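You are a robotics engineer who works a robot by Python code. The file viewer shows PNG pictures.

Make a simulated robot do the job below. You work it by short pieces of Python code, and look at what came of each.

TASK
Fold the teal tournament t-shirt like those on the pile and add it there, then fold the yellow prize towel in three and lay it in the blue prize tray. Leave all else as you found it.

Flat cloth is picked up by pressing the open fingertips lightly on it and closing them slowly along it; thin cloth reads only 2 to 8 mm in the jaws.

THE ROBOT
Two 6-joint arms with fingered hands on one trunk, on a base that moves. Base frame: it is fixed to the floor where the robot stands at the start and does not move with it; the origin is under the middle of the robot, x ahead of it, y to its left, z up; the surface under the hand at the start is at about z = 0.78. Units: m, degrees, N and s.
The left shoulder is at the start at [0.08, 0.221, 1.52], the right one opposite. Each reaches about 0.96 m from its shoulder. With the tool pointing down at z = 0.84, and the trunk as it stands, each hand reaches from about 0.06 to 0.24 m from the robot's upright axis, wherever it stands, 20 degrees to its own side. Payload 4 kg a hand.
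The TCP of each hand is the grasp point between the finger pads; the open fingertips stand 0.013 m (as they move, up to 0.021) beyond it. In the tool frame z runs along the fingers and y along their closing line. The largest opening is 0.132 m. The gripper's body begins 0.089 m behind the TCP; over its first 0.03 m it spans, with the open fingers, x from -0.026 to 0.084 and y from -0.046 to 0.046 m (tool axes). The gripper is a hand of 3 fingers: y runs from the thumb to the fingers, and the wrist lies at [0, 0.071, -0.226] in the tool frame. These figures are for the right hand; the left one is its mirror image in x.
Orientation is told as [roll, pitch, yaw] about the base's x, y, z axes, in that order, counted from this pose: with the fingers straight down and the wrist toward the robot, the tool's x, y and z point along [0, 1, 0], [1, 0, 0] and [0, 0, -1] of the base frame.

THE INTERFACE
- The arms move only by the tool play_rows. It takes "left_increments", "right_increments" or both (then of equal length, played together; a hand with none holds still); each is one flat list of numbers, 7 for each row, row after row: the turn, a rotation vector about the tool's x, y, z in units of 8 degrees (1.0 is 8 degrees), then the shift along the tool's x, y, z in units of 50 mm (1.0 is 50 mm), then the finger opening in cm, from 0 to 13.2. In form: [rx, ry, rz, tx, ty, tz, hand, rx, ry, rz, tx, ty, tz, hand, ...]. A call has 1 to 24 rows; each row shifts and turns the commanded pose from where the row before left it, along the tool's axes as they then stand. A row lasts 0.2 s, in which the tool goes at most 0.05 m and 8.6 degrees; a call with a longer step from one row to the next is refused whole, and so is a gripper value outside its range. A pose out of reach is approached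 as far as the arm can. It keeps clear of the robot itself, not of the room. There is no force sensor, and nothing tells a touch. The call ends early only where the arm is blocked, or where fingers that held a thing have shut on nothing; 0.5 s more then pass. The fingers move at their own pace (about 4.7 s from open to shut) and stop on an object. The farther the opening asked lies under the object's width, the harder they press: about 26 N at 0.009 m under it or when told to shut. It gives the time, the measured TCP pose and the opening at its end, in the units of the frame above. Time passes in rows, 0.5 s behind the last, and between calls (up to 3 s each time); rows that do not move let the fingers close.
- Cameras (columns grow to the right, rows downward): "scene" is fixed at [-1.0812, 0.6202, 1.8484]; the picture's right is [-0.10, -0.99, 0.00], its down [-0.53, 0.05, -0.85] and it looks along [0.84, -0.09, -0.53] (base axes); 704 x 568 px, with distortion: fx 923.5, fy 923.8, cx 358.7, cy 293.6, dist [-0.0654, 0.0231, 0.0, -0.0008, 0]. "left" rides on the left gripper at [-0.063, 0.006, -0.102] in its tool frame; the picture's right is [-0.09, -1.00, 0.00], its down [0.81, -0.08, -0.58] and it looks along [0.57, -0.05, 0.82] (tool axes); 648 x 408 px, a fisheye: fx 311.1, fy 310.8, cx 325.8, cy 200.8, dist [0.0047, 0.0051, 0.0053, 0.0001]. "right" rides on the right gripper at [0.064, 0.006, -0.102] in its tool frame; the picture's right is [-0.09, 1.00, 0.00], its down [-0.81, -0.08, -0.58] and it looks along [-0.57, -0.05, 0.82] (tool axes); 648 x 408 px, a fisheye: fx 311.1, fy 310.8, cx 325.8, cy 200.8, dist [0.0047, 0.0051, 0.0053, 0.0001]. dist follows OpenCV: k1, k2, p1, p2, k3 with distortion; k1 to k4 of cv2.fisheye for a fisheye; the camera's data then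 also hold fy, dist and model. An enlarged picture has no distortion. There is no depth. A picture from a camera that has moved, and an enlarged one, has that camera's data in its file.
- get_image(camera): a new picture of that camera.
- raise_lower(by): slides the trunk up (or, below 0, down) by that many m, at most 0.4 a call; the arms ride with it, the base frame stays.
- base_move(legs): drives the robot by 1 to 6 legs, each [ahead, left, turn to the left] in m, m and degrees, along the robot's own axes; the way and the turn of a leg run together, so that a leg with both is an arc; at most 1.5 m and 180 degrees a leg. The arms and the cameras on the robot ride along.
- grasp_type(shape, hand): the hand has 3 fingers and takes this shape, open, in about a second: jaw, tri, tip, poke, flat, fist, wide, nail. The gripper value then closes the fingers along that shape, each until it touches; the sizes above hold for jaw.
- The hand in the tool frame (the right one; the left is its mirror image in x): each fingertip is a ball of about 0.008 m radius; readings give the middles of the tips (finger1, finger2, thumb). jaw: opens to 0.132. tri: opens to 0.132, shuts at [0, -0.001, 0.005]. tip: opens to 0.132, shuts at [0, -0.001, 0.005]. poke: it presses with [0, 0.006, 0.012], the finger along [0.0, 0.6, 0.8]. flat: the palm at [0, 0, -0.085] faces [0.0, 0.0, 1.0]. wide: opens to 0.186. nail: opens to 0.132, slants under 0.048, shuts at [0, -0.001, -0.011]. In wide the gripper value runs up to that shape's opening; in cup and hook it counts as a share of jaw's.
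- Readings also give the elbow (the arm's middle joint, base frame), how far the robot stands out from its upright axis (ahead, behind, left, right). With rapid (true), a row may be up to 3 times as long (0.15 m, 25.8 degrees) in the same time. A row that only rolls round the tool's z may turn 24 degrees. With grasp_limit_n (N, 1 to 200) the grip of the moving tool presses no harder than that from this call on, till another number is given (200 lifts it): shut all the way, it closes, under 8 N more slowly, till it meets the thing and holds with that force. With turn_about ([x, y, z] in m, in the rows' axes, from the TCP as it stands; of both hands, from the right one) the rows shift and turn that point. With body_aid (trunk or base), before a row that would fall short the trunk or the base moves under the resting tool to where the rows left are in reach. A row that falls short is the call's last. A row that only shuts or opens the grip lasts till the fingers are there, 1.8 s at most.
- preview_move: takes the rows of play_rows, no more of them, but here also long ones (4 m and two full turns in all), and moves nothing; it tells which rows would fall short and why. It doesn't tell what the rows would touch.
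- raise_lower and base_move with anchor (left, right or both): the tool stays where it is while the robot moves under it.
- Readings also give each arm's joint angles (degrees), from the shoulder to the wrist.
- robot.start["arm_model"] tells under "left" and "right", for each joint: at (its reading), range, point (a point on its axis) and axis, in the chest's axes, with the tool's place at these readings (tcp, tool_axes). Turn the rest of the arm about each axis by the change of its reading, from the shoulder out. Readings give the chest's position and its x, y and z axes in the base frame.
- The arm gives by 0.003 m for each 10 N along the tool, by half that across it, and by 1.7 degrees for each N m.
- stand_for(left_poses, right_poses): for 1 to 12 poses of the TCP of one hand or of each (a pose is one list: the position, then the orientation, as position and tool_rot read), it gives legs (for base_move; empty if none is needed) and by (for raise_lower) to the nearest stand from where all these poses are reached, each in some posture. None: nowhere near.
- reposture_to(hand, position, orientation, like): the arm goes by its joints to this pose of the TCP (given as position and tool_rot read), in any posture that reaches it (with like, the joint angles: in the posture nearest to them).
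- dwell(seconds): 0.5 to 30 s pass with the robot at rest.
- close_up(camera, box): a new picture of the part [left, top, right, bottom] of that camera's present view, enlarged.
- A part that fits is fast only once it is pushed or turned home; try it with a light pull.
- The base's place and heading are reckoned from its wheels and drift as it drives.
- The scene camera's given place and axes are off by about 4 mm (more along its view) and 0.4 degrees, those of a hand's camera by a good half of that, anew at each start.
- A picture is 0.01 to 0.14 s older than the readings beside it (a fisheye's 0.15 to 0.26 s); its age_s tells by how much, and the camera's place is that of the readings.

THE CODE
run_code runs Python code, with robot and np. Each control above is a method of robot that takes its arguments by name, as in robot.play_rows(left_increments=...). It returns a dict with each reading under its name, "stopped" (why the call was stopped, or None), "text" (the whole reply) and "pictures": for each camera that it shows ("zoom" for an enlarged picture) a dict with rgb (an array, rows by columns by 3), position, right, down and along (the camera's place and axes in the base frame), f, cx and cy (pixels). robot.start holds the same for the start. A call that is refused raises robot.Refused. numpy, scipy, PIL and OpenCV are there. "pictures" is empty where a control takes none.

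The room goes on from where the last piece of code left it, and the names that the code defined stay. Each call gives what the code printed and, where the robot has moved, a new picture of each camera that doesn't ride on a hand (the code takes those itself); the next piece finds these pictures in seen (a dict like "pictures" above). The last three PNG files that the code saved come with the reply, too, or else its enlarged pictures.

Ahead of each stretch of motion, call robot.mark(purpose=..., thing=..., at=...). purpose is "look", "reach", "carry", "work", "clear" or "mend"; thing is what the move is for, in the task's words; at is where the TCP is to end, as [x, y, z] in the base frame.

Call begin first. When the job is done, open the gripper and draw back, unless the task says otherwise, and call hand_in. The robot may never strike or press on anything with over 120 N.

Request:
begin()

```text
The code runs in /workdir/runs/start0.
time: 0.0
left_position: [0.4424, 0.5939, 0.9082]
left_tool_rot: [-0.1, 0.0, 0.0]
left_gripper_width: 0.1319
left_shape: jaw
left_fingertips: [[-0.0123, 0.0737, 0.0058], [0.012, 0.0746, 0.0047], [-0.0003, -0.0756, 0.0035]]
left_joint angles: [40.8, 33.0, 0.0, 48.2, -26.7, -111.2, -43.8]
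left_elbow: [0.259, 0.375, 1.226]
right_position: [0.5247, 0.0524, 0.9092]
right_tool_rot: [0.0, 0.0, 0.0]
right_gripper_width: 0.1319
right_shape: jaw
right_fingertips: [[0.0115, 0.0748, 0.0049], [-0.0111, 0.0743, 0.0054], [0.0001, -0.0751, 0.0035]]
right_joint angles: [-27.9, 36.0, 0.0, 43.1, 19.3, -114.2, 30.3]
right_elbow: [0.302, -0.103, 1.239]
trunk travel left (down, up): [-0.773, 0.067]
robot x, y, heading: [0.0013, 0.0014, -0.1]
stands out: [0.66, 0.29, 0.65, 0.32]
chest position: [0.0044, 0.0027, 1.5199]
chest axes: [[1.0, 0.0, -0.0029], [0.0, 1.0, -0.0018], [0.0029, 0.0018, 1.0]]
at 0 s; pictures: scene
```

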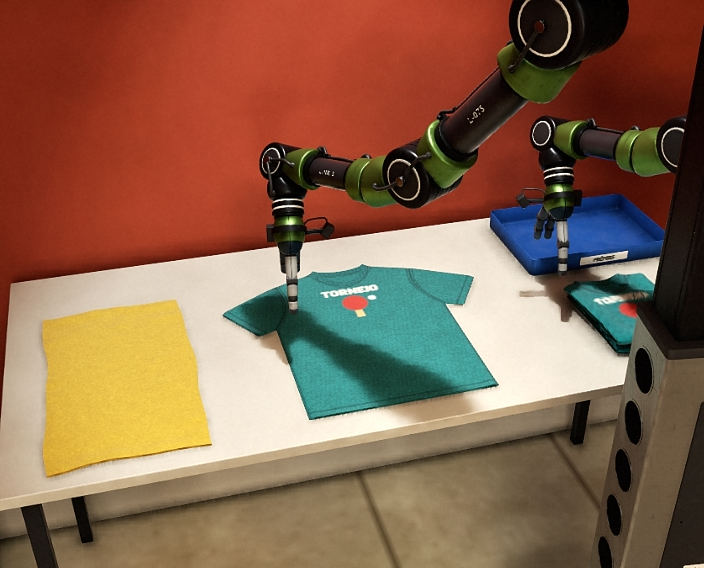

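```python
from PIL import Image
import cv2
print(robot.start.keys())
def save(p,name):
    Image.fromarray(np.asarray(p['rgb']).astype('uint8')).save(name)
S0=robot.start['pictures']['scene']
print({k:v for k,v in S0.items() if k!='rgb'})
L0=robot.get_image(camera='left'); R0=robot.get_image(camera='right')
print(L0['text'])
L0=L0['pictures']['left']; R0=R0['pictures']['right']
print({k:v for k,v in R0.items() if k!='rgb'})
save(L0,'l0.png'); save(R0,'r0.png')
z=robot.close_up(camera='scene',box=[480,180,704,380])
Z=z['pictures']['zoom']; save(Z,'z0.png')
print({k:v for k,v in Z.items() if k!='rgb'})
print(robot.start['arm_model'])
```

```text
dict_keys(['stopped', 'text', 'time', 'left_position', 'left_tool_rot', 'left_gripper_width', 'left_shape', 'left_fingertips', 'left_joint angles', 'left_elbow', 'right_position', 'right_tool_rot', 'right_gripper_width', 'right_shape', 'right_fingertips', 'right_joint angles', 'right_elbow', 'trunk travel left (down, up)', 'robot x, y, heading', 'stands out', 'chest position', 'chest axes', 'pictures', 'arm_model'])
{'position': array([-1.0812,  0.6202,  1.8484]), 'right': array([-0.1028, -0.9947,  0.    ]), 'down': array([-0.5299,  0.0548, -0.8463]), 'along': array([ 0.8418, -0.087 , -0.5327]), 'f': 923.5, 'cx': 358.7, 'cy': 293.6, 'fy': 923.8, 'dist': array([-0.0654,  0.0231,  0.    , -0.0008,  0.    ]), 'model': 'radial', 'age_s': 0.026}
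taken
{'position': array([0.5309, 0.116 , 1.0111]), 'right': array([ 9.957e-01, -9.330e-02,  8.000e-04]), 'down': array([-0.0768, -0.8141,  0.5757]), 'along': array([-0.0531, -0.5733, -0.8176]), 'f': 311.1, 'cx': 325.8, 'cy': 200.8, 'fy': 310.8, 'dist': array([0.0047, 0.0051, 0.0053, 0.0001]), 'model': 'fisheye', 'age_s': 0.193}
{'position': array([-1.0812,  0.6202,  1.8484]), 'right': array([-0.1028, -0.9947,  0.    ]), 'down': array([-0.5299,  0.0548, -0.8463]), 'along': array([ 0.8418, -0.087 , -0.5327]), 'f': 2603.8, 'cx': -311.5, 'cy': 323.5, 'age_s': 0.026}
{'left': {'at': [40.81, 32.98, 0.0, 48.24, -26.74, -111.25, -43.83], 'range': [[-107.0, 107.0], [-66.0, 124.0], [0.0, 0.0], [2.0, 147.0], [-164.0, 164.0], [-115.0, 115.0], [-172.0, 172.0]], 'point': [[0.0753, 0.218, 0.1044], [0.0756, 0.2181, 0.0007], [0.1223, 0.2583, -0.0934], [0.2551, 0.3729, -0.2924], [0.3327, 0.4399, -0.3462], [0.5068, 0.5902, -0.381], [0.462, 0.5903, -0.4348]], 'axis': [[-0.0029, -0.0018, 1.0], [0.6536, -0.7569, 0.0005], [0.0, 0.0, 0.0], [0.6536, -0.7569, 0.0005], [-0.7484, -0.6462, 0.1493], [0.533, -0.72, -0.4443], [0.639, -0.0016, 0.7692]], 'slides': [False, False, False, False, False, False, False], 'tcp': [0.4372, 0.5907, -0.6069], 'tool_axes': [[-0.0005, 1.0, 0.0025], [1.0, 0.0005, 0.0049], [0.0049, 0.0025, -1.0]]}, 'right': {'at': [-27.91, 35.99, 0.0, 43.06, 19.25, -114.19, 30.25], 'range': [[-107.0, 107.0], [-66.0, 124.0], [0.0, 0.0], [2.0, 147.0], [-164.0, 164.0], [-115.0, 115.0], [-172.0, 172.0]], 'point': [[0.0753, -0.2237, 0.1036], [0.0756, -0.2235, 0.0], [0.1343, -0.1924, -0.0908], [0.2983, -0.1055, -0.2803], [0.387, -0.0585, -0.338], [0.5889, 0.0485, -0.3814], [0.5442, 0.0487, -0.4353]], 'axis': [[0.0029, 0.0018, -1.0], [0.4681, -0.8837, -0.0002], [0.0, 0.0, 0.0], [0.4681, -0.8837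, -0.0002], [0.8681, 0.4599, -0.1867], [0.3875, -0.863, -0.3241], [-0.6386, 0.0023, -0.7695]], 'slides': [False, False, False, False, False, False, False], 'tcp': [0.5194, 0.0491, -0.6074], 'tool_axes': [[0.0002, 1.0, 0.0028], [1.0, -0.0002, 0.0054], [0.0054, 0.0028, -1.0]]}}
at 0 s; pictures: l0.png, r0.png, z0.png
```

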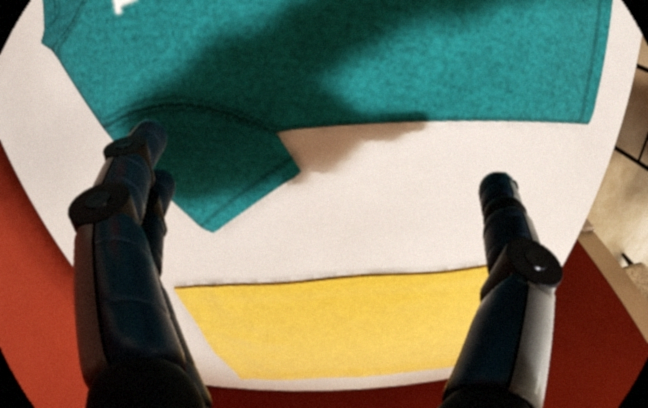

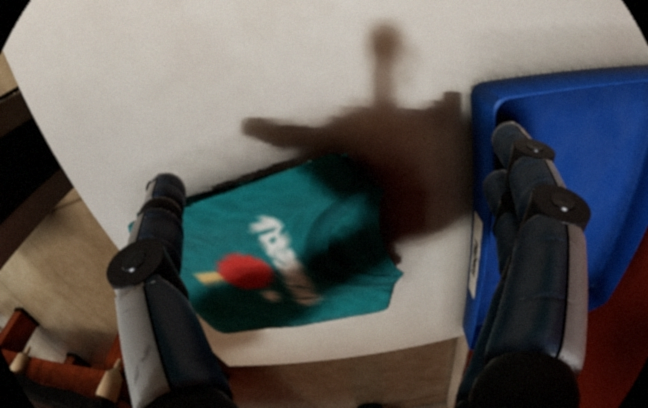

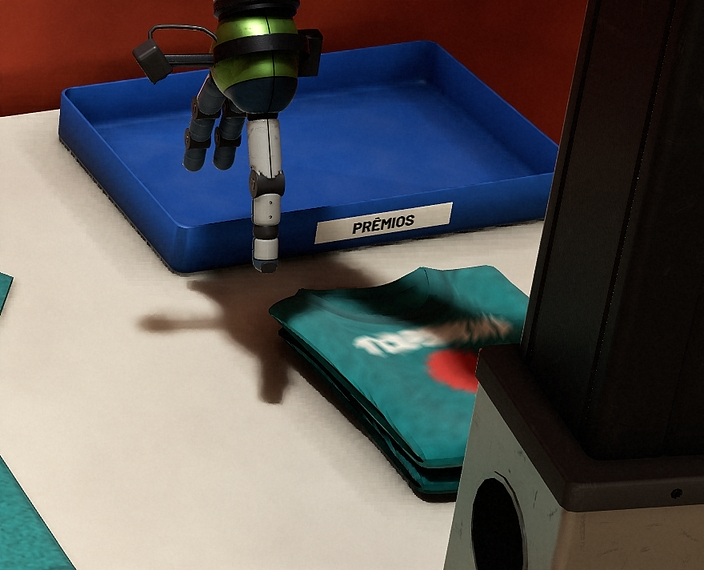

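```python
def proj(cam,P):
    P=np.atleast_2d(np.asarray(P,float))
    d=P-np.asarray(cam['position'])
    x=d@np.asarray(cam['right']); y=d@np.asarray(cam['down']); z=d@np.asarray(cam['along'])
    fx=cam['f']; fy=cam.get('fy',fx); m=cam.get('model',None)
    if m=='fisheye':
        r=np.hypot(x,y); th=np.arctan2(r,z); k=cam['dist']
        td=th*(1+k[0]*th**2+k[1]*th**4+k[2]*th**6+k[3]*th**8)
        s=td/np.maximum(r,1e-9); u=x*s; v=y*s
    else:
        u=x/z; v=y/z
        if m=='radial':
            k1,k2,p1,p2,k3=cam['dist']; r2=u*u+v*v; g=1+k1*r2+k2*r2**2+k3*r2**3
            u,v=u*g+2*p1*u*v+p2*(r2+2*u*u), v*g+p1*(r2+2*v*v)+2*p2*u*v
        u=np.where(z>0,u,1e3)
    return np.stack([fx*u+cam['cx'],fy*v+cam['cy']],1)
def ray(cam,px):
    px=np.atleast_2d(np.asarray(px,float))
    fx=cam['f']; fy=cam.get('fy',fx); m=cam.get('model',None)
    K=np.array([[fx,0,cam['cx']],[0,fy,cam['cy']],[0,0,1.]])
    if m=='fisheye':
        u=(px[:,0]-cam['cx'])/fx; v=(px[:,1]-cam['cy'])/fy; td=np.hypot(u,v); th=td.copy(); k=cam['dist']
        for i in range(20): th=td/(1+k[0]*th**2+k[1]*th**4+k[2]*th**6+k[3]*th**8)
        s=np.sin(th)/np.maximum(td,1e-9); D=np.stack([u*s,v*s,np.cos(th)],1)
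    else:
        if m=='radial': n=cv2.undistortPoints(px.reshape(-1,1,2),K,np.asarray(cam['dist'],float)).reshape(-1,2)
        else: n=np.stack([(px[:,0]-cam['cx'])/fx,(px[:,1]-cam['cy'])/fy],1)
        D=np.c_[n,np.ones(len(n))]
    W=D@np.array([cam['right'],cam['down'],cam['along']])
    return W/np.linalg.norm(W,axis=1,keepdims=True)
def onz(cam,px,z=0.78):
    W=ray(cam,px); p=np.asarray(cam['position']); t=(z-p[2])/W[:,2]
    return p+W*t[:,None]
def ortho(cam,x0,x1,y0,y1,z=0.78,res=0.001,grid=0.05,name=None,gain=1.0):
    # up = +x, left = +y
    xs=np.arange(x1,x0,-res); ys=np.arange(y1,y0,-res)
    X,Y=np.meshgrid(xs,ys,indexing='ij')
    uv=proj(cam,np.c_[X.ravel(),Y.ravel(),np.full(X.size,z)]).astype('float32')
    im=cv2.remap(np.asarray(cam['rgb']).astype('uint8'),uv[:,0].reshape(X.shape),uv[:,1].reshape(X.shape),cv2.INTER_CUBIC)
    if gain!=1.0: im=(255*(im/255.)**(1/gain)).astype('uint8')
    im=np.ascontiguousarray(im)
    if grid:
        ov=im.copy()
        for x in np.arange(np.ceil(x0/grid)*grid,x1,grid):
            r=int(round((x1-x)/res)); cv2.line(ov,(0,r),(im.shape[1],r),(255,255,255),1)
        for y in np.arange(np.ceil(y0/grid)*grid,y1,grid):
            c=int(round((y1-y)/res)); cv2.line(ov,(c,0),(c,im.shape[0]),(255,255,255),1)
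        im=cv2.addWeighted(ov,0.25,im,0.75,0)
        for x in np.arange(np.ceil(x0/grid)*grid,x1,grid):
            r=int(round((x1-x)/res)); cv2.putText(im,'%.2f'%x,(2,r-2),0,0.4,(255,0,255),1)
        for y in np.arange(np.ceil(y0/grid)*grid,y1,grid):
            c=int(round((y1-y)/res)); cv2.putText(im,'%.2f'%y,(c+1,12),0,0.4,(255,0,255),1)
    if name: Image.fromarray(im).save(name)
    return im
ortho(S0,0.1,1.1,-0.4,1.3,res=0.0014,grid=0.1,name='o0.png')
ortho(R0,0.2,0.8,-0.35,0.25,z=0.81,res=0.0008,name='o1.png',gain=1.4)
ortho(L0,0.15,0.85,0.3,1.2,res=0.001,name='o2.png',gain=1.2)
```

```text
at 0 s; pictures: o0.png, o1.png, o2.png
```

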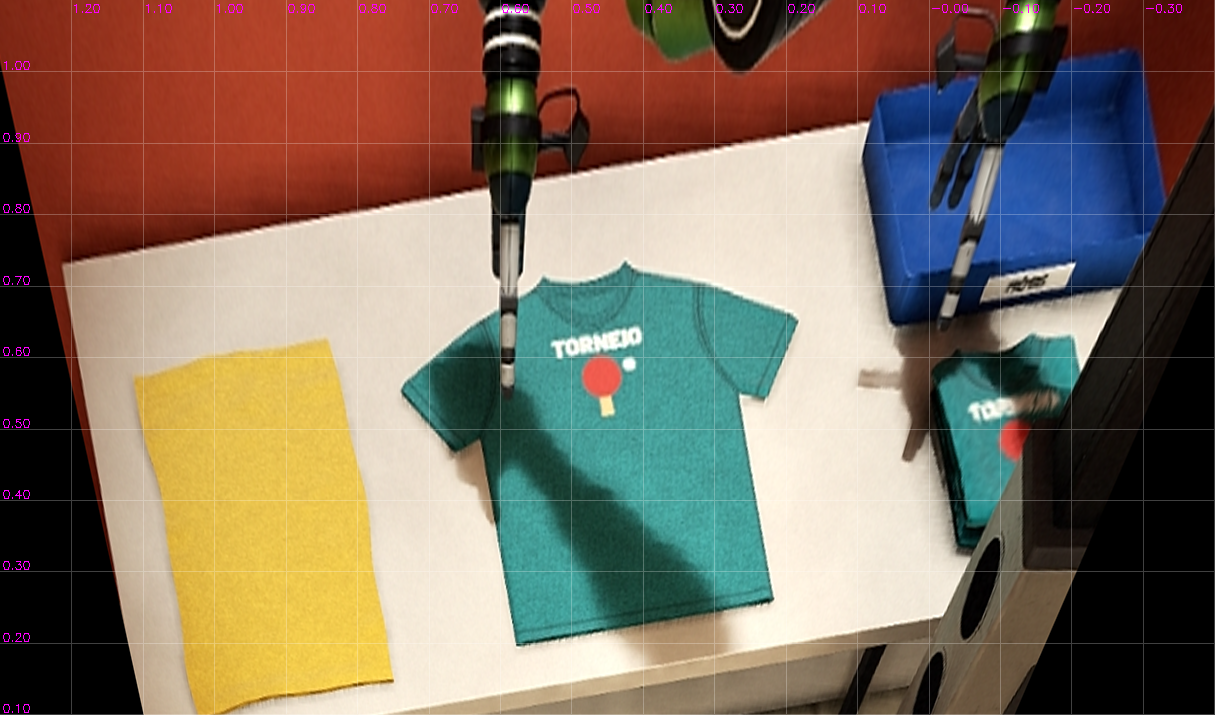

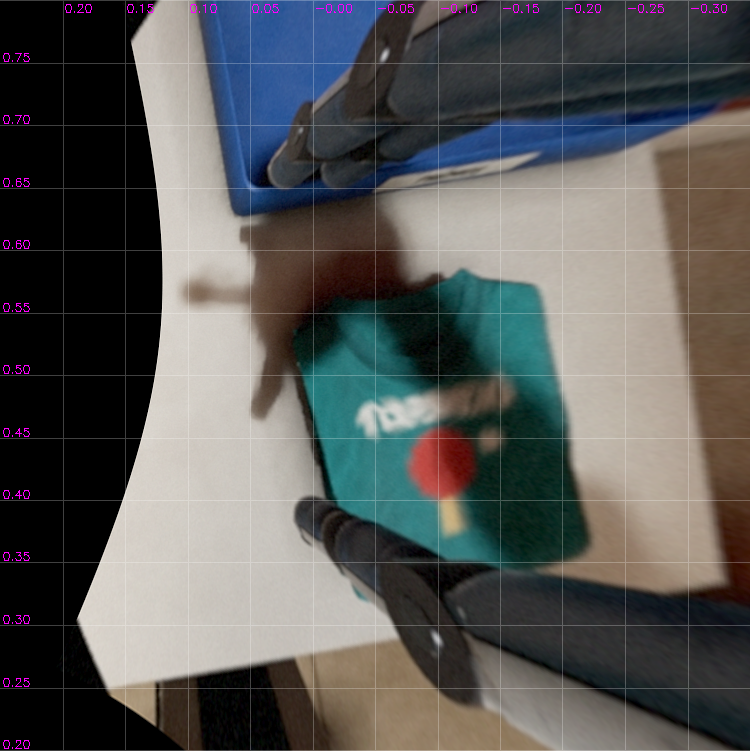

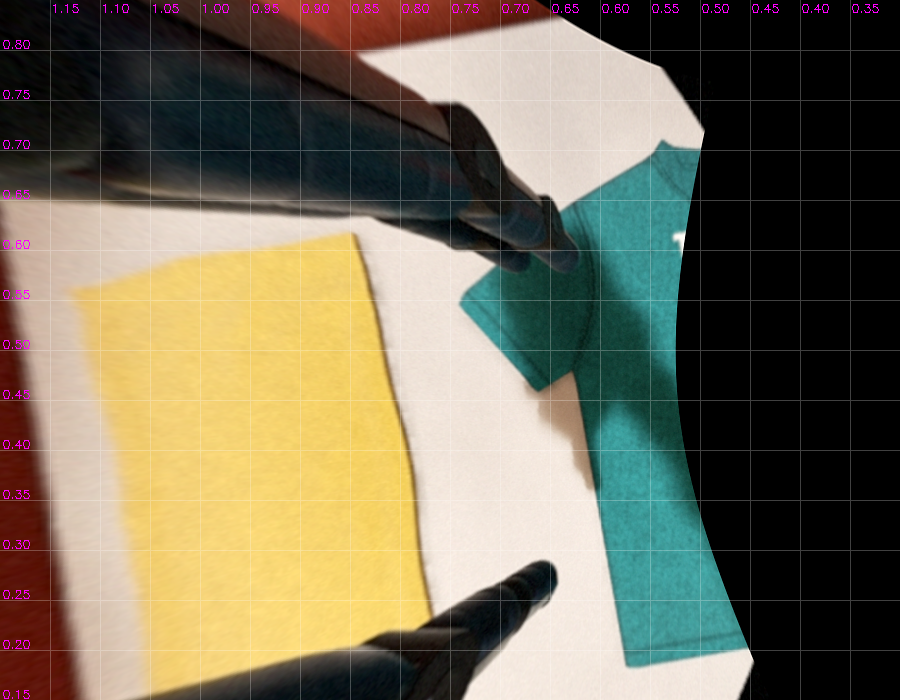

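```python
def zoom(cam,box,name=None,gain=1.0):
    Z=robot.close_up(camera=cam,box=list(box))['pictures']['zoom']
    if name:
        im=np.asarray(Z['rgb']); im=(255*(im/255.)**(1/gain)).astype('uint8'); Image.fromarray(im).save(name)
    return Z
Zp=zoom('scene',[555,265,673,360],'z1.png',1.8)
Zr=zoom('right',[110,120,430,350],'z2.png',1.8)
Zs=zoom('scene',[210,220,510,440],'z3.png',1.2)
```

```text
at 0 s; pictures: z1.png, z2.png, z3.png
```

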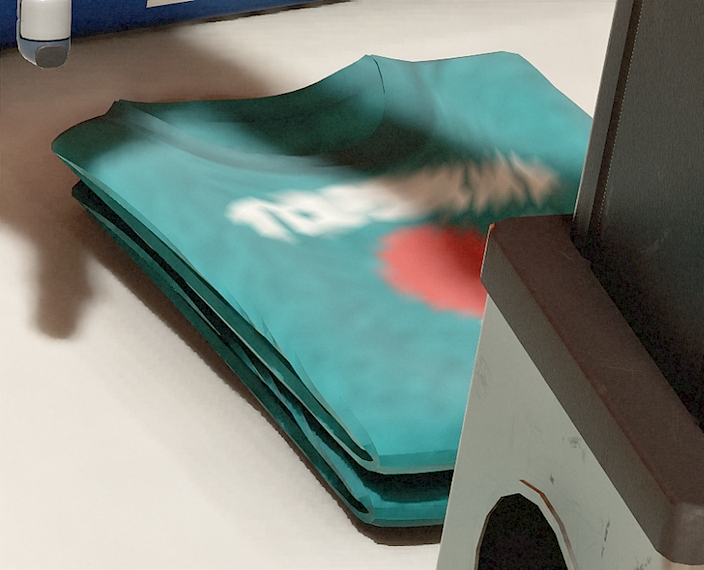

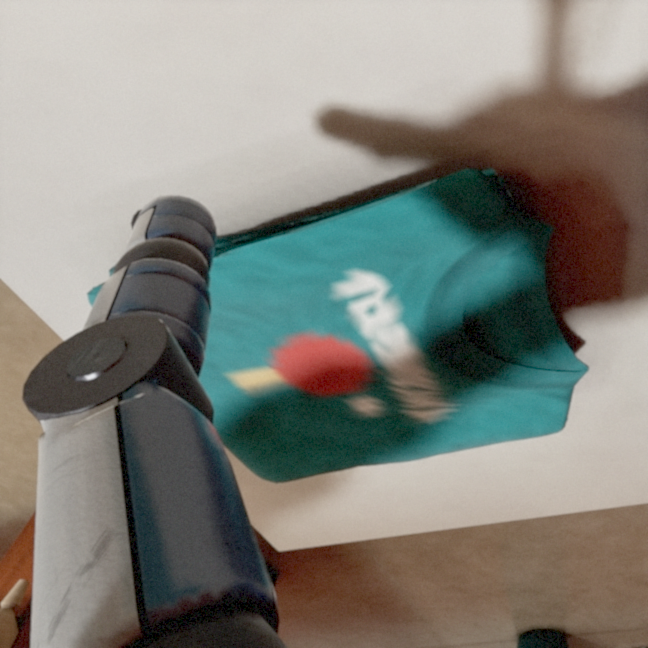

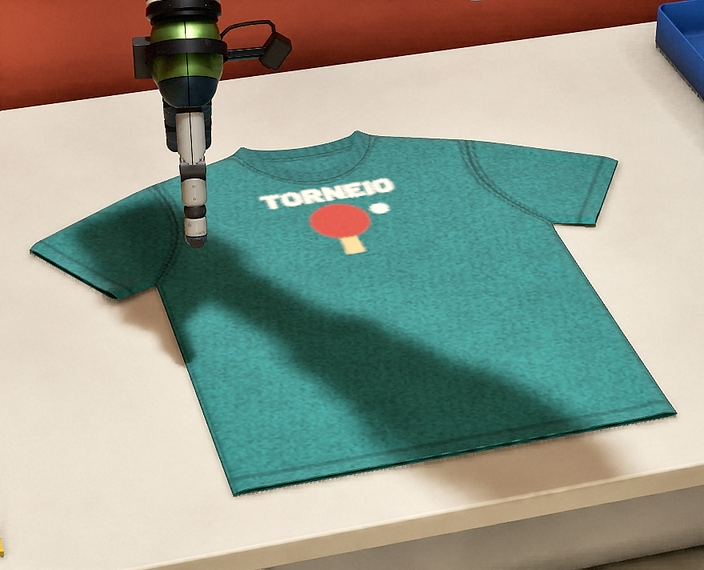

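```python
import time
from scipy.spatial.transform import Rotation as Rot, Slerp
from scipy.optimize import least_squares
np.set_printoptions(precision=4,suppress=True,linewidth=160)
def tri(obs):
    A=np.zeros((3,3)); b=np.zeros(3)
    for cam,px in obs:
        w=ray(cam,px)[0]; M=np.eye(3)-np.outer(w,w); A+=M; b+=M@np.asarray(cam['position'])
    P=np.linalg.solve(A,b)
    return P,[np.round(proj(c,P)[0]-px,1) for c,px in obs]
print('hem L',tri([(Zs,(233,494)),(L0,(588,123))]))
print('sleeve L tip',tri([(Zs,(29,251)),(L0,(214,231))]))
print('sleeve L low',tri([(Zs,(119,299)),(L0,(300,172))]))
print('armpit L',tri([(Zs,(158,286)),(L0,(278,131))]))
print('collar L',tri([(Zs,(241,147)),(L0,(42,42))]))
print('towel far R',tri([(S0,(175,300)),(L0,(175,288))]))
print('pile collar R',tri([(Zp,(372,55)),(Zr,(588,368))]))
print('pile collar L',tri([(Zp,(118,100)),(Zr,(552,230))]))
print('pile corner FL',tri([(Zp,(52,148)),(Zr,(478,170))]))
print('pile corner FR',tri([(Zp,(510,53)),(Zr,(563,430))]))
print('pile red',tri([(Zp,(462,272)),(Zr,(322,365))]))
print('legs',onz(S0,[(578,443),(86,541)],0.0))
print('table corners',onz(S0,[(11,284),(0,498),(622,385),(490,217)],0.78))
print('tray',onz(Z,[(180,272),(60,138),(545,218)],0.78))
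for h in (0.81,0.82,0.83): print(h,onz(Z,[(175,226),(62,90),(430,41),(553,174)],h))
```

```text
hem L (array([0.1898, 0.5749, 0.7851]), [array([2.9, 0.1]), array([-0.8,  2. ])])
sleeve L tip (array([0.5434, 0.738 , 0.7834]), [array([0.8, 0.9]), array([-0.5,  0.9])])
sleeve L low (array([0.4581, 0.6599, 0.7859]), [array([-0.2, -0.2]), array([ 0.1, -0.3])])
armpit L (array([0.4777, 0.6257, 0.7835]), [array([0.1, 0. ]), array([-0. ,  0.1])])
collar L (array([0.7046, 0.539 , 0.7842]), [array([0.7, 0.2]), array([-0.1,  0.7])])
towel far R (array([0.612 , 0.8402, 0.7857]), [array([0.1, 0.2]), array([-0.2,  0.3])])
pile collar R (array([ 0.5873, -0.1257,  0.8067]), [array([-1.3,  1.6]), array([0.5, 1.4])])
pile collar L (array([ 0.5638, -0.0212,  0.8087]), [array([ 0.1, -0.1]), array([-0.,  0.])])
pile corner FL (array([0.5304, 0.0144, 0.8105]), [array([-1.4,  0.5]), array([0. , 1.3])])
pile corner FR (array([ 0.5718, -0.1725,  0.815 ]), [array([ 0.4, -0.7]), array([-0.2, -0.3])])
pile red (array([ 0.4313, -0.102 ,  0.8128]), [array([-2.5,  2.3]), array([0.3, 2.2])])
legs [[ 0.9346 -0.2503  0.    ]
 [ 0.6887  1.1645  0.    ]]
table corners [[ 0.7266  1.2116  0.78  ]
 [ 0.0484  1.0878  0.78  ]
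 [ 0.2341 -0.0154  0.78  ]
 [ 0.9318  0.0812  0.78  ]]
tray [[ 0.6434  0.049   0.78  ]
 [ 0.8748  0.0936  0.78  ]
 [ 0.6968 -0.2724  0.78  ]]
0.81 [[ 0.6648  0.0504  0.81  ]
 [ 0.9069  0.0869  0.81  ]
 [ 0.9679 -0.2659  0.81  ]
 [ 0.7165 -0.2815  0.81  ]]
0.82 [[ 0.648   0.0559  0.82  ]
 [ 0.8877  0.0921  0.82  ]
 [ 0.9482 -0.2574  0.82  ]
 [ 0.6992 -0.2729  0.82  ]]
0.83 [[ 0.6312  0.0614  0.83  ]
 [ 0.8686  0.0972  0.83  ]
 [ 0.9285 -0.2488  0.83  ]
 [ 0.6819 -0.2642  0.83  ]]
at 0 s; pictures: none, as the robot has not moved
```

```python
AM=robot.start['arm_model']
R0m=np.array([[0,1,0],[1,0,0],[0,0,-1.]]).T  # columns: tool x,y,z in base
def rpy2R(rpy): return Rot.from_euler('xyz',rpy,degrees=True).as_matrix()@R0m
def R2rpy(R): return Rot.from_matrix(R@R0m.T).as_euler('xyz',degrees=True)
IDX=[0,1,3,4,5,6]
def rotm(a,t):
    K=np.array([[0,-a[2],a[1]],[a[2],0,-a[0]],[-a[1],a[0],0]]); return np.eye(3)+np.sin(t)*K+(1-np.cos(t))*K@K
MOD={}
for h in ('left','right'):
    m=AM[h]; ax=np.array(m['axis'],float)[IDX]; ax/=np.linalg.norm(ax,axis=1,keepdims=True)
    U,_,Vt=np.linalg.svd(np.array(m['tool_axes']).T)
    MOD[h]=dict(ax=ax,pt=np.array(m['point'])[IDX],q0=np.array(m['at'])[IDX],rng=np.array(m['range'])[IDX],tcp=np.array(m['tcp']),R=U@Vt)
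def fk(h,q,full=False):
    m=MOD[h]; R=np.eye(3); t=np.zeros(3); axs=[]; pts=[]
    for i in range(6):
        axs.append(R@m['ax'][i]); pts.append(R@m['pt'][i]+t)
        Ri=rotm(m['ax'][i],np.radians(q[i]-m['q0'][i])); ti=m['pt'][i]-Ri@m['pt'][i]
        t=R@ti+t; R=R@Ri
    p=R@m['tcp']+t; Rt=R@m['R']
    if full: return p,Rt,np.array(axs),np.array(pts)
    return p,Rt
def ik(h,p,R,q0=None,it=60):
    m=MOD[h]; q=np.array(m['q0'] if q0 is None else q0,float)
    for k in range(it):
        pc,Rc,axs,pts=fk(h,q,True)
        e=np.r_[p-pc,0.3*Rot.from_matrix(R@Rc.T).as_rotvec()]
        if np.linalg.norm(e)<2e-5: break
        J=np.r_[np.cross(axs,pc-pts).T,0.3*axs.T]
        dq=np.degrees(J.T@np.linalg.solve(J@J.T+1e-4*np.eye(6),e))
        s=np.abs(dq).max()
        if s>20: dq*=20/s
        q+=dq
    marg=np.minimum(q-m['rng'][:,0],m['rng'][:,1]-q)
    return q,np.linalg.norm(e),marg.min()
for h in ('left','right'):
    print(h,np.round(fk(h,MOD[h]['q0'],True)[3],3))
# reach map in robot frame (chest at [0,0,H])
def reachmap(h,rpy,z,H,xs=np.arange(0.8,0.14,-0.05),ys=np.arange(0.5,-0.31,-0.1)):
    print(h,rpy,'z',z,'H',H); print('     '+' '.join('%5.2f'%y for y in ys))
    for x in xs:
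        row=[]
        for y in ys:
            q,e,mg=ik(h,np.array([x,y,z-H]),rpy2R(rpy))
            row.append('%5d'%mg if e<1e-3 else '    .')
        print('%.2f '%x+' '.join(row))
reachmap('left',[0,0,0],0.79,1.52)
reachmap('left',[0,0,-90],0.79,1.52)
reachmap('left',[0,-30,0],0.79,1.35)
reachmap('left',[0,0,-90],0.79,1.35)
```

```text
left [[ 0.075  0.218  0.104]
 [ 0.076  0.218  0.001]
 [ 0.255  0.373 -0.292]
 [ 0.333  0.44  -0.346]
 [ 0.507  0.59  -0.381]
 [ 0.462  0.59  -0.435]]
right [[ 0.075 -0.224  0.104]
 [ 0.076 -0.224  0.   ]
 [ 0.298 -0.106 -0.28 ]
 [ 0.387 -0.058 -0.338]
 [ 0.589  0.048 -0.381]
 [ 0.544  0.049 -0.435]]
left [0, 0, 0] z 0.79 H 1.52
      0.50  0.40  0.30  0.20  0.10  0.00 -0.10 -0.20 -0.30
0.80     .     .     .     .     .     .     .     .     .
0.75     .     .     .     .     .     .     .     .     .
0.70     .     .     .     .     .     .     .     .     .
0.65     .     .     .     .     .     .     .     .     .
0.60     .     .     .     .     .     .     .     .     .
0.55     .     .     .     .     .     .     .     .     .
0.50     .     .    14    12    18     .     .     .     .
0.45     .    12     6     5     8    16     .     .     .
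0.40    16     7     3     2     4    10    23     .     .
0.35    13     6     1     0     3     8    17     .     .
0.30    12     6     1     0     3     8    15    18     .
0.25    14     8     3     1     4    10    16    27     .
0.20    16    11     5     4     7    13    18    27     .
0.15    20    16    10     7    12    17    22    28     .
left [0, 0, -90] z 0.79 H 1.52
      0.50  0.40  0.30  0.20  0.10  0.00 -0.10 -0.20 -0.30
0.80     .     .     .     .     .     .     .     .     .
0.75     .     .     .     .     .     .     .     .     .
0.70     .     .     .     .     .     .     .     .     .
0.65     .     .     .     .     .     .     .     .     .
0.60     .     .     .     .     .     .     .     .     .
0.55     .    36    42    37    20     .     .     .     .
0.50    42    49    40    32    27    15     .     .     .
0.45    56    48    38    29    22    21     .     .     .
0.40    58    49    38    27    19    16    23     .     .
0.35    60    51    38    25    16    12    15     .     .
0.30    56    49    39    24    13     8    10     .     .
0.25    49    43    39    23    11     6     6     .     .
0.20    39    38    32    20     8     3     4    16     .
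0.15    24    33    26    16     5     1     2    12     .
left [0, -30, 0] z 0.79 H 1.35
      0.50  0.40  0.30  0.20  0.10  0.00 -0.10 -0.20 -0.30
0.80     .     .     .     .     .     .     .     .     .
0.75     .     .    25    23    25     .     .     .     .
0.70    19    19    14    13    15    21     .     .     .
0.65    18    12     9     8     9    13    22     .     .
0.60    12     7     5     4     5     9    15    27     .
0.55     8     4     2     2     3     6    11    20     .
0.50     6     3     1     1     1     4     8    15    19
0.45     5     2     1     0     1     3     6    12    25
0.40     4     2     1     1     2     3     5    11    21
0.35     4     3     3     4     3     4     5    10    18
0.30     5     5     7     7     6     5     6     9    17
0.25     7     8    11    12    10     8     7    10    17
0.20     9    12    12    10    14    10     8    10    17
0.15    11    15    11     7    12    13    10    11    17
left [0, 0, -90] z 0.79 H 1.35
      0.50  0.40  0.30  0.20  0.10  0.00 -0.10 -0.20 -0.30
0.80     .     .     .     .     .     .     .     .     .
0.75     .     .     .     .     .     .     .     .     .
0.70     .    21    31    25     .     .     .     .     .
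0.65    39    33    25    20    17     .     .     .     .
0.60    37    29    21    14    10    10     .     .     .
0.55    35    26    18    11     5     3     7     .     .
0.50    34    25    16     8     1    -1     0     .     .
0.45    33    25    16     6    -1    -5    -6     1     .
0.40    34    26    16     4    -4    -9   -10    -5     .
0.35    36    28    16     3    -7   -13   -15   -10     .
0.30    33    25    18     2   -10   -17   -18   -14     0
0.25    28    20    17     1   -13   -20   -21   -18    -5
0.20    24    17    14     0   -16   -23   -24   -20    -9
0.15    13    14    11    -5   -20   -26   -26   -22   -11
at 0 s; pictures: none, as the robot has not moved
```

```python
Zc=zoom('scene',[560,280,704,568],'z1.png',1.8)
Zt=zoom('scene',[400,0,704,240],'z2.png',1.8)
for px in [(638,306),(669,350),(592,566),(690,60)]:
    w=ray(S0,px)[0]; p=S0['position']
    print(px,[np.round(p+w*(y-p[1])/w[1],3) for y in (0.06,0.09,0.12,0.15)])
TH=np.radians(10.0)
RT=Rot.from_euler('z',TH).as_matrix()
def toT(P): return np.asarray(P)@RT
def toB(P): return np.asarray(P)@RT.T
pts=dict(hemL=(233,495),hemR=(677,414),tipL=(29,251),lowL=(119,299),pitL=(158,287),colL=(241,147),colR=(358,131),tipR=(617,159),lowR=(596,225),pitR=(553,225),shR=(466,140))
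for k,v in pts.items(): print(k,toT(onz(Zs,v,0.784)[0]))
print('table',toT(onz(S0,[(11,284),(0,498),(622,385),(490,217)],0.78)))
print('towel',toT(onz(S0,[(43,321),(175,300),(212,444),(46,476)],0.784)))
print('pile',toT(onz(Zr,[(588,368),(552,230),(478,170),(563,430),(275,482),(88,298)],0.811)))
print('pile',toT(onz(Zp,[(372,55),(118,100),(52,148),(510,53),(378,462)],0.811)))
print('tray',toT(onz(Z,[(175,226),(62,90),(430,41),(553,174)],0.82)))
```

```text
(638, 306) [array([0.075, 0.06 , 1.065]), array([0.013, 0.09 , 1.107]), array([-0.048,  0.12 ,  1.149]), array([-0.11 ,  0.15 ,  1.191])]
(669, 350) [array([-0.05,  0.06,  1.07]), array([-0.105,  0.09 ,  1.111]), array([-0.16 ,  0.12 ,  1.153]), array([-0.216,  0.15 ,  1.195])]
(592, 566) [array([0.054, 0.06 , 0.494]), array([-0.007,  0.09 ,  0.567]), array([-0.068,  0.12 ,  0.639]), array([-0.128,  0.15 ,  0.712])]
(690, 60) [array([0.057, 0.06 , 1.466]), array([-0.004,  0.09 ,  1.486]), array([-0.065,  0.12 ,  1.507]), array([-0.126,  0.15 ,  1.527])]
hemL [0.2876 0.5353 0.784 ]
hemR [0.2876 0.1711 0.784 ]
tipL [0.6641 0.6329 0.784 ]
lowL [0.5683 0.5698 0.784 ]
pitL [0.577  0.5338 0.784 ]
colL [0.7884 0.4089 0.784 ]
colR [0.7868 0.2922 0.784 ]
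tipR [0.6685 0.0694 0.784 ]
lowR [0.5655 0.1312 0.784 ]
pitR [0.5762 0.1687 0.784 ]
shR [0.7417 0.1965 0.784 ]
table [[ 0.926   1.067   0.78  ]
 [ 0.2365  1.0629  0.78  ]
 [ 0.2279 -0.0558  0.78  ]
 [ 0.9317 -0.0819  0.78  ]]
towel [[0.7462 0.9959 0.784 ]
 [0.7524 0.7212 0.784 ]
 [0.2707 0.7116 0.784 ]
 [0.2653 0.9894 0.784 ]]
pile [[ 0.5562 -0.2193  0.811 ]
 [ 0.5514 -0.1172  0.811 ]
 [ 0.5251 -0.0771  0.811 ]
 [ 0.533  -0.2754  0.811 ]
 [ 0.3214 -0.2819  0.811 ]
 [ 0.3093 -0.0949  0.811 ]]
pile [[ 0.5514 -0.2227  0.811 ]
 [ 0.5482 -0.1167  0.811 ]
 [ 0.5244 -0.0782  0.811 ]
 [ 0.5386 -0.2729  0.811 ]
 [ 0.3157 -0.0925  0.811 ]]
tray [[ 0.6479 -0.0575  0.82  ]
 [ 0.8902 -0.0635  0.82  ]
 [ 0.8891 -0.4181  0.82  ]
 [ 0.6412 -0.3901  0.82  ]]
at 0 s; pictures: z1.png, z2.png
```

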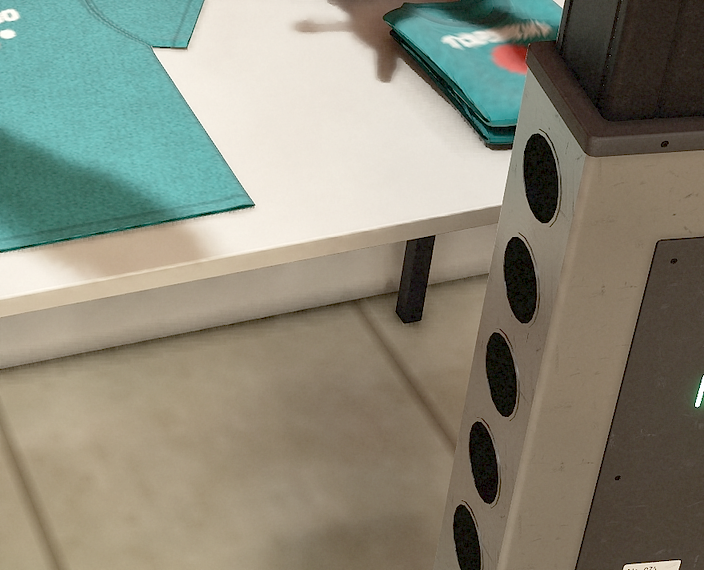

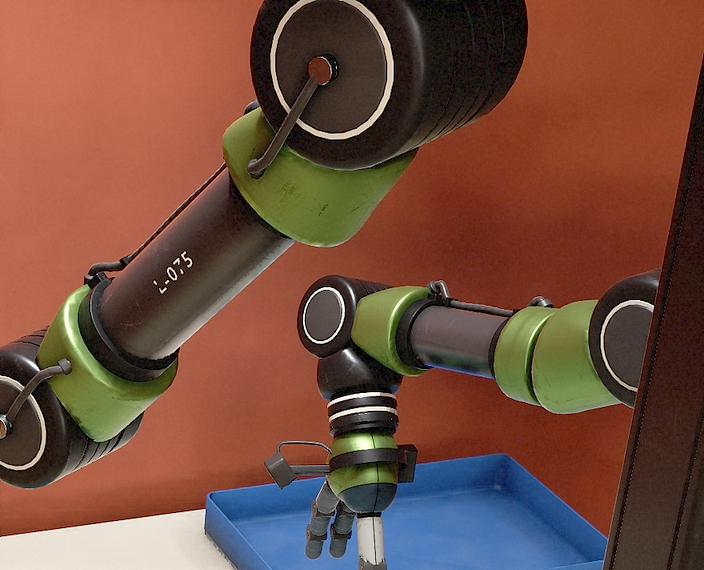

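```python
Za=zoom('scene',[295,365,412,440],'z1.png',1.6)
Zb=zoom('scene',[212,275,329,350],'z2.png',1.6)
Zd=zoom('scene',[410,350,527,425],'z3.png',1.6)
```

```text
at 0 s; pictures: z1.png, z2.png, z3.png
```

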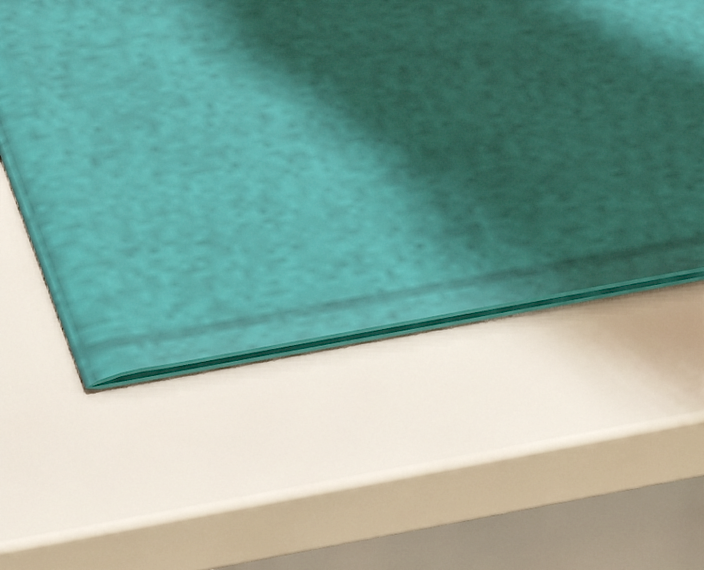

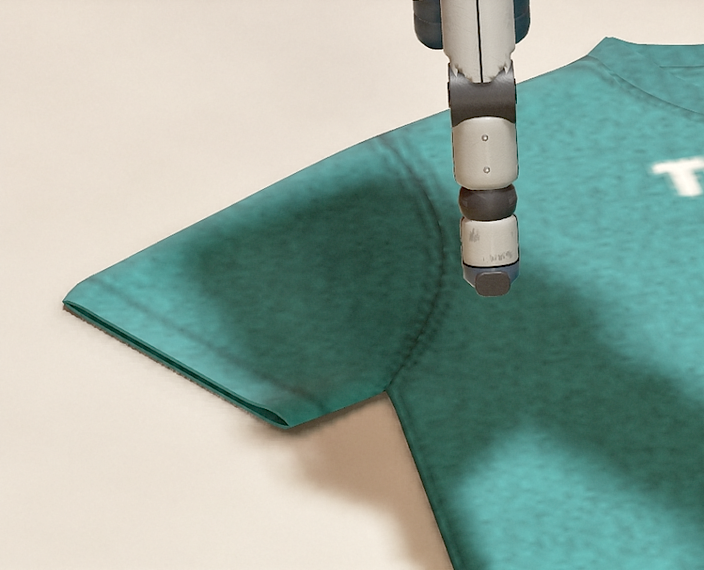

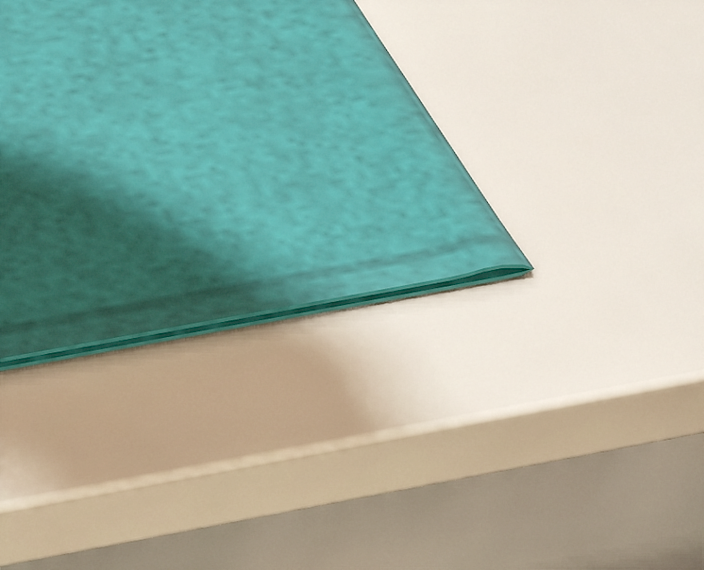

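```python
def Rz(d): return Rot.from_euler('z',d,degrees=True).as_matrix()
def Rx(d): return Rot.from_euler('x',d,degrees=True).as_matrix()
def Ry(d): return Rot.from_euler('y',d,degrees=True).as_matrix()
def segd(a,b,c,d):
    t=np.linspace(0,1,9)[:,None]; P=a+(b-a)*t; v=d-c
    s=np.clip(((P-c)@v)/max(v@v,1e-9),0,1)[:,None]
    return np.linalg.norm(P-(c+s*v),axis=1).min()
def caps(h,q):
    p,R,axs,pts=fk(h,q,True); sh,el,wr=pts[1],pts[2],pts[4]; sg=1 if h=='right' else -1
    T=lambda v:p+R@np.array(v)
    return [(sh,el,0.05),(el-axs[2]*0.02,el+axs[2]*0.02,0.062),(el,wr,0.047),(wr-axs[4]*0.01,wr+axs[4]*0.01,0.047),(wr,T([0,0,-0.125]),0.043),
            (T([0,0,-0.11]),T([sg*0.064,0.006,-0.104]),0.025),(T([0,0.025,-0.09]),T([0,0.025,-0.01]),0.026),(T([0,-0.025,-0.09]),T([0,-0.025,-0.01]),0.018)]
def clear(ql,qr):
    A=caps('left',ql); B=caps('right',qr)
    return min(segd(a,b,c,d)-r-s for a,b,r in A for c,d,s in B)
def seed(h,p,R):
    m=MOD[h]; sh=m['pt'][1]; w=p+R@np.array([0,0.071,-0.226]); d=w-sh; sg=1 if h=='left' else -1
    az=np.degrees(np.arctan2(d[1],d[0]))
    best=None
    for q5 in (0,70,-70):
      for q7 in (0,100,-100):
        q,e,mg=ik(h,p,R,[sg*az,50,80,q5,-90,q7],40)
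        if e<1e-3:
            q[3]=(q[3]+180)%360-180; q[5]=(q[5]+180)%360-180
            mg=np.minimum(q-m['rng'][:,0],m['rng'][:,1]-q).min()
            if q[4]<0 and (best is None or mg>best[2]): best=(q,e,mg)
            if best is not None and best[2]>0: return best
    return best if best is not None else (q,e,-99)
def evalseq(stand,seqL,seqR,verbose=False):
    u,v,hd,H=stand; Rb=Rz(hd); o=np.array([u,v,H]); res=[]; Q={}
    for h,seq in (('left',seqL),('right',seqR)):
        q=None; Q[h]=[]
        for p,R in seq:
            pc=Rb.T@(np.array(p)-o); Rc=Rb.T@R
            q,e,mg=seed(h,pc,Rc) if q is None else ik(h,pc,Rc,q)
            if e>1e-3: return -99,-1
            Q[h].append(q); res.append(mg)
            if verbose: print(h,np.round(p,3),np.round(q),round(mg))
    cl=[clear(a,b) for a,b in zip(Q['left'],Q['right'])]
    if verbose: print(np.round(cl,3))
    return min(res),min(cl)
key=[(0.255,0.79),(0.30,1.0),(0.12,0.79),(0.315,0.79),(0.12,1.0)]
t0=time.time(); out=[]
for yl in (90,-90):
  for yr in (-90,90):
    for hd in (-10,-25,-40):
      for v in (0.18,0.26):
        for u in (0.0,0.07):
          for H in (1.36,1.44,1.52):
            sl=[((0.735,b,z),rpy2R([0,0,yl])) for b,z in key]; sr=[((0.315,b,z),rpy2R([0,0,yr])) for b,z in key]
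            r=evalseq((u,v,hd,H),sl,sr)
            if r[0]>0: out.append((round(r[0]),round(r[1],3),yl,yr,hd,v,u,H))
for o in sorted(out,reverse=True)[:40]: print(o)
print(time.time()-t0)
```

```text
(11, np.float64(0.002), 90, -90, -40, 0.26, 0.07, 1.52)
(7, np.float64(-0.018), 90, -90, -40, 0.18, 0.07, 1.52)
(4, np.float64(-0.034), 90, -90, -25, 0.18, 0.07, 1.44)
(3, np.float64(-0.045), 90, -90, -40, 0.18, 0.0, 1.44)
(2, np.float64(0.011), 90, -90, -25, 0.26, 0.07, 1.44)
(2, np.float64(-0.017), 90, -90, -40, 0.26, 0.0, 1.44)
(0, np.float64(-0.014), 90, -90, -40, 0.26, 0.07, 1.44)
11.7576322555542
at 0 s; pictures: none, as the robot has not moved
```

```python
# fast analytic IK (spherical wrist), elbow-down, q6<0
def aik(h,p,R):
    m=MOD[h]; sh=m['pt'][1]
    if 'w' not in m:
        m['w']=m['R'].T@(m['pt'][4]-m['tcp']); m['l1']=np.linalg.norm(m['pt'][2]-sh); m['l2']=np.linalg.norm(m['pt'][4]-m['pt'][2])
        m['a7']=m['R'].T@(m['ax'][5]*(-1 if h=='left' else 1))
    w=p+R@m['w']; d=w-sh; D=np.linalg.norm(d); l1,l2=m['l1'],m['l2']
    Dc=np.clip(D,0.1,l1+l2-1e-4)
    flex=np.pi-np.arccos((l1*l1+l2*l2-Dc*Dc)/(2*l1*l2)); al=np.arccos((l1*l1+Dc*Dc-l2*l2)/(2*l1*Dc))
    az=np.arctan2(d[1],d[0]); sl=np.arctan2(d[2],np.hypot(d[0],d[1]))
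    er=np.array([np.cos(az),np.sin(az),0]); ez=np.array([0,0,1.])
    el=sh+l1*(er*np.cos(sl-al)+ez*np.sin(sl-al)); fa=(w-el)/np.linalg.norm(w-el)
    a7=R@m['a7']; wa=np.degrees(np.arccos(np.clip(fa@a7,-1,1)))
    mg=min(115-wa,147-np.degrees(flex),(l1+l2-D)*500,107-abs(np.degrees(az)))
    sg=1 if h=='right' else -1; T=lambda v:p+R@np.array(v); ax=np.cross(er,ez); a6=np.cross(fa,a7); a6/=np.linalg.norm(a6)
    C=[(sh,el,0.05),(el-ax*0.02,el+ax*0.02,0.062),(el,w,0.047),(w-a6*0.01,w+a6*0.01,0.047),(w,T([0,0,-0.125]),0.043),
            (T([0,0,-0.11]),T([sg*0.064,0.006,-0.104]),0.025),(T([0,0.025,-0.09]),T([0,0.025,-0.01]),0.026),(T([0,-0.025,-0.09]),T([0,-0.025,-0.01]),0.018)]
    return mg,C,(round(wa),round(np.degrees(flex)),round(np.degrees(az)))
def cdist(A,B):
    t=np.linspace(0,1,8)[:,None]
    P=np.concatenate([a+(b-a)*t for a,b,r in A]); r=np.repeat([c[2] for c in A],8)
    c=np.array([x[0] for x in B]); v=np.array([x[1] for x in B])-c; s=np.array([x[2] for x in B])
    d=P[:,None]-c[None]; k=np.clip((d*v).sum(2)/(v*v).sum(1),0,1)
    return (np.linalg.norm(d-k[...,None]*v,axis=2)-r[:,None]-s[None]).min()
for h in ('left','right'):
    print(aik(h,MOD[h]['tcp'],MOD[h]['R'])[::2],MOD[h]['w'],MOD[h]['a7'],MOD[h]['l1'],MOD[h]['l2'])
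def pair(stand,PL,RL,PR,RR):
    u,v,hd,H=stand; Rb=Rz(hd); o=np.array([u,v,H])
    a=aik('left',Rb.T@(np.array(PL)-o),Rb.T@RL); b=aik('right',Rb.T@(np.array(PR)-o),Rb.T@RR)
    return a[0],b[0],cdist(a[1],b[1]),a[2],b[2]
from scipy.optimize import differential_evolution
def Rtool(yaw,pitch=0,roll=0): return Rx(roll)@Ry(-pitch)@Rz(yaw)@R0m   # pitch>0: fingers point ahead; roll>0: fingers point left
def run(far,yl,yr,maxt=8):
    def poses(x):
        st=x[:4]; out=[]
        for i,(b,z) in enumerate(key):
            pf,pn=(x[4],x[5]) if z<0.9 else (x[6],x[7])
            F=(0.735,b,z); N=(0.315,b,z)
            if far=='left': out.append(pair(st,F,Rtool(yl+x[8],pf),N,Rtool(yr+x[9],pn)))
            else: out.append(pair(st,N,Rtool(yl+x[8],pn),F,Rtool(yr+x[9],pf)))
        return out
    def cost(x): return -min(min(a,b,c*300) for a,b,c,_,_ in poses(x))
    r=differential_evolution(cost,[(-0.05,0.11),(0.0,0.5),(-45,45),(1.25,1.58),(-maxt,maxt),(-maxt,maxt),(-30,35),(-30,35),(-12,12),(-12,12)],maxiter=25,popsize=6,seed=1,polish=False,tol=0.01)
    print(far,yl,yr,round(-r.fun,1),np.round(r.x,2))
t0=time.time()
for far in ('left','right'):
    for yl in (90,-90):
        for yr in (-90,90): run(far,yl,yr)
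print(time.time()-t0)
```

```text
(np.float64(9.429935452337645), (106, 36, 41)) [ 0.      0.0707 -0.2256] [ 0.     -0.6428  0.7661] 0.3769494661091855 0.3441251807119031
(np.float64(6.805904460999457), (108, 31, 28)) [ 0.      0.0707 -0.2256] [ 0.     -0.6428  0.7661] 0.3769447970194044 0.3440720418749538
left 90 -90 22.6 [  0.11   0.35 -37.77   1.47   7.42  -4.59   3.56  34.92   3.4  -10.33]
left 90 90 15.2 [  0.08   0.47 -43.67   1.4    4.16   5.42 -13.58  34.02   9.67   9.56]
left -90 -90 8.6 [  0.07   0.07 -26.24   1.51   7.95   6.95 -10.08  27.25  -9.75  11.3 ]
left -90 90 4.5 [  0.01   0.22 -44.74   1.44   2.94   3.59   5.27  31.95  -9.21  10.79]
right 90 -90 20.4 [  0.05   0.04  44.75   1.43   4.14  -3.75   0.35  34.69  10.69 -10.78]
right 90 90 10.4 [  0.09   0.49   1.83   1.46   5.74   1.33 -12.66  23.68   6.77  10.2 ]
right -90 -90 11.4 [  0.11   0.02  44.97   1.48   7.03  -2.15  22.76  29.39 -10.04  10.77]
right -90 90 3.8 [  0.04   0.21  44.98   1.48   5.84  -5.75   4.09  29.85 -11.11   6.65]
32.43866539001465
at 0 s; pictures: none, as the robot has not moved
```

```python
def aik(h,p,R):
    m=MOD[h]; sh=m['pt'][1]
    w=p+R@m['w']; d=w-sh; D=np.linalg.norm(d); l1,l2=m['l1'],m['l2']
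    Dc=np.clip(D,0.1,l1+l2-1e-4)
    flex=np.pi-np.arccos((l1*l1+l2*l2-Dc*Dc)/(2*l1*l2)); al=np.arccos((l1*l1+Dc*Dc-l2*l2)/(2*l1*Dc))
    az=np.arctan2(d[1],d[0]); sl=np.arctan2(d[2],np.hypot(d[0],d[1]))
    er=np.array([np.cos(az),np.sin(az),0]); ez=np.array([0,0,1.])
    el=sh+l1*(er*np.cos(sl-al)+ez*np.sin(sl-al)); fs=sl-al+flex+np.radians(6.3); fa=er*np.cos(fs)+ez*np.sin(fs)
    a7=R@m['a7']; wa=np.degrees(np.arccos(np.clip(fa@a7,-1,1)))
    mg=min(115-wa,134.8-np.degrees(flex),(l1+l2-D)*500,107-abs(np.degrees(az)))
    sg=1 if h=='right' else -1; T=lambda v:p+R@np.array(v); ax=np.cross(er,ez); a6=np.cross(fa,a7); a6/=np.linalg.norm(a6)
    C=[(sh,el,0.05),(el-ax*0.02,el+ax*0.02,0.062),(el,w,0.047),(w-a6*0.01,w+a6*0.01,0.047),(w,T([0,0,-0.125]),0.043),
            (T([0,0,-0.11]),T([sg*0.064,0.006,-0.104]),0.025),(T([0,0.025,-0.09]),T([0,0.025,-0.01]),0.026),(T([0,-0.025,-0.09]),T([0,-0.025,-0.01]),0.018)]
    return mg,C,(round(wa),round(np.degrees(flex)+12.2),round(np.degrees(az)))
for h in ('left','right'): print(aik(h,MOD[h]['tcp'],MOD[h]['R'])[::2])
def mkkey(vR): return [(0.255,0.79,0),(vR+0.24,0.98,0),(vR+0.02,0.795,15),(vR+0.195,0.79,0),(vR-0.02,0.98,0),(vR+0.175,0.795,-15)]
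def run2(hdmax,far='right',vr=(-0.05,0.3)):
    def poses(x):
        st=x[:4]; out=[]
        for b,z,ro in mkkey(x[8]):
            pf,pn=(x[4],x[5]) if z<0.9 else (x[6],x[7])
            F=(0.735,b,z); N=(0.315,b,z)
            out.append(pair(st,N,Rtool(90,pn,ro),F,Rtool(-90,pf,ro)))
        return out
    def cost(x): return -min(min(a,b,c*300) for a,b,c,_,_ in poses(x))
    r=differential_evolution(cost,[(-0.05,0.10),vr,(0,hdmax),(1.25,1.58),(-5,5),(-5,5),(-10,15),(-10,20),(0.08,0.2)],maxiter=40,popsize=7,seed=1,polish=False,tol=0.01)
    print(hdmax,round(-r.fun,1),np.round(r.x,2))
    for o in poses(r.x): print('   ',round(o[0]),round(o[1]),round(o[2],3),o[3],o[4])
for hm in (25,35,50): run2(hm)
```

```text
(np.float64(3.7771438859697923), (111, 48, 41))
(np.float64(0.8437386268667098), (114, 43, 28))
25 8.1 [ 0.1   0.29 24.27  1.52  4.58 -0.44 -8.05  9.57  0.16]
    44 17 0.139 (54, 81, -63) (64, 47, -16)
    18 29 0.15 (84, 129, -37) (86, 68, -2)
    29 9 0.109 (56, 68, -78) (77, 38, -32)
    51 8 0.198 (64, 88, -45) (54, 37, -4)
    26 8 0.028 (68, 107, -81) (107, 79, -29)
    47 8 0.227 (68, 84, -37) (54, 37, 0)
35 10.8 [ 0.1   0.17 32.32  1.48  4.12 -1.82 -3.61 19.59  0.17]
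    39 32 0.154 (76, 94, -47) (65, 61, -12)
    11 34 0.197 (104, 133, -10) (81, 71, 1)
    39 34 0.07 (72, 90, -68) (74, 62, -27)
    25 15 0.224 (90, 95, -25) (53, 45, -1)
    20 11 0.036 (71, 127, -74) (104, 94, -26)
    19 11 0.25 (96, 90, -18) (56, 41, 3)
50 11.1 [ 0.1   0.11 43.2   1.51  4.93 -2.8  -7.3  18.73  0.13]
    33 25 0.186 (82, 82, -43) (57, 55, -19)
    11 34 0.202 (104, 122, -18) (81, 72, -11)
    36 30 0.079 (70, 78, -71) (73, 59, -41)
    26 15 0.228 (89, 80, -31) (49, 45, -12)
    27 11 0.04 (70, 120, -75) (104, 92, -39)
    20 13 0.256 (95, 74, -25) (53, 43, -8)
at 0 s; pictures: none, as the robot has not moved
```

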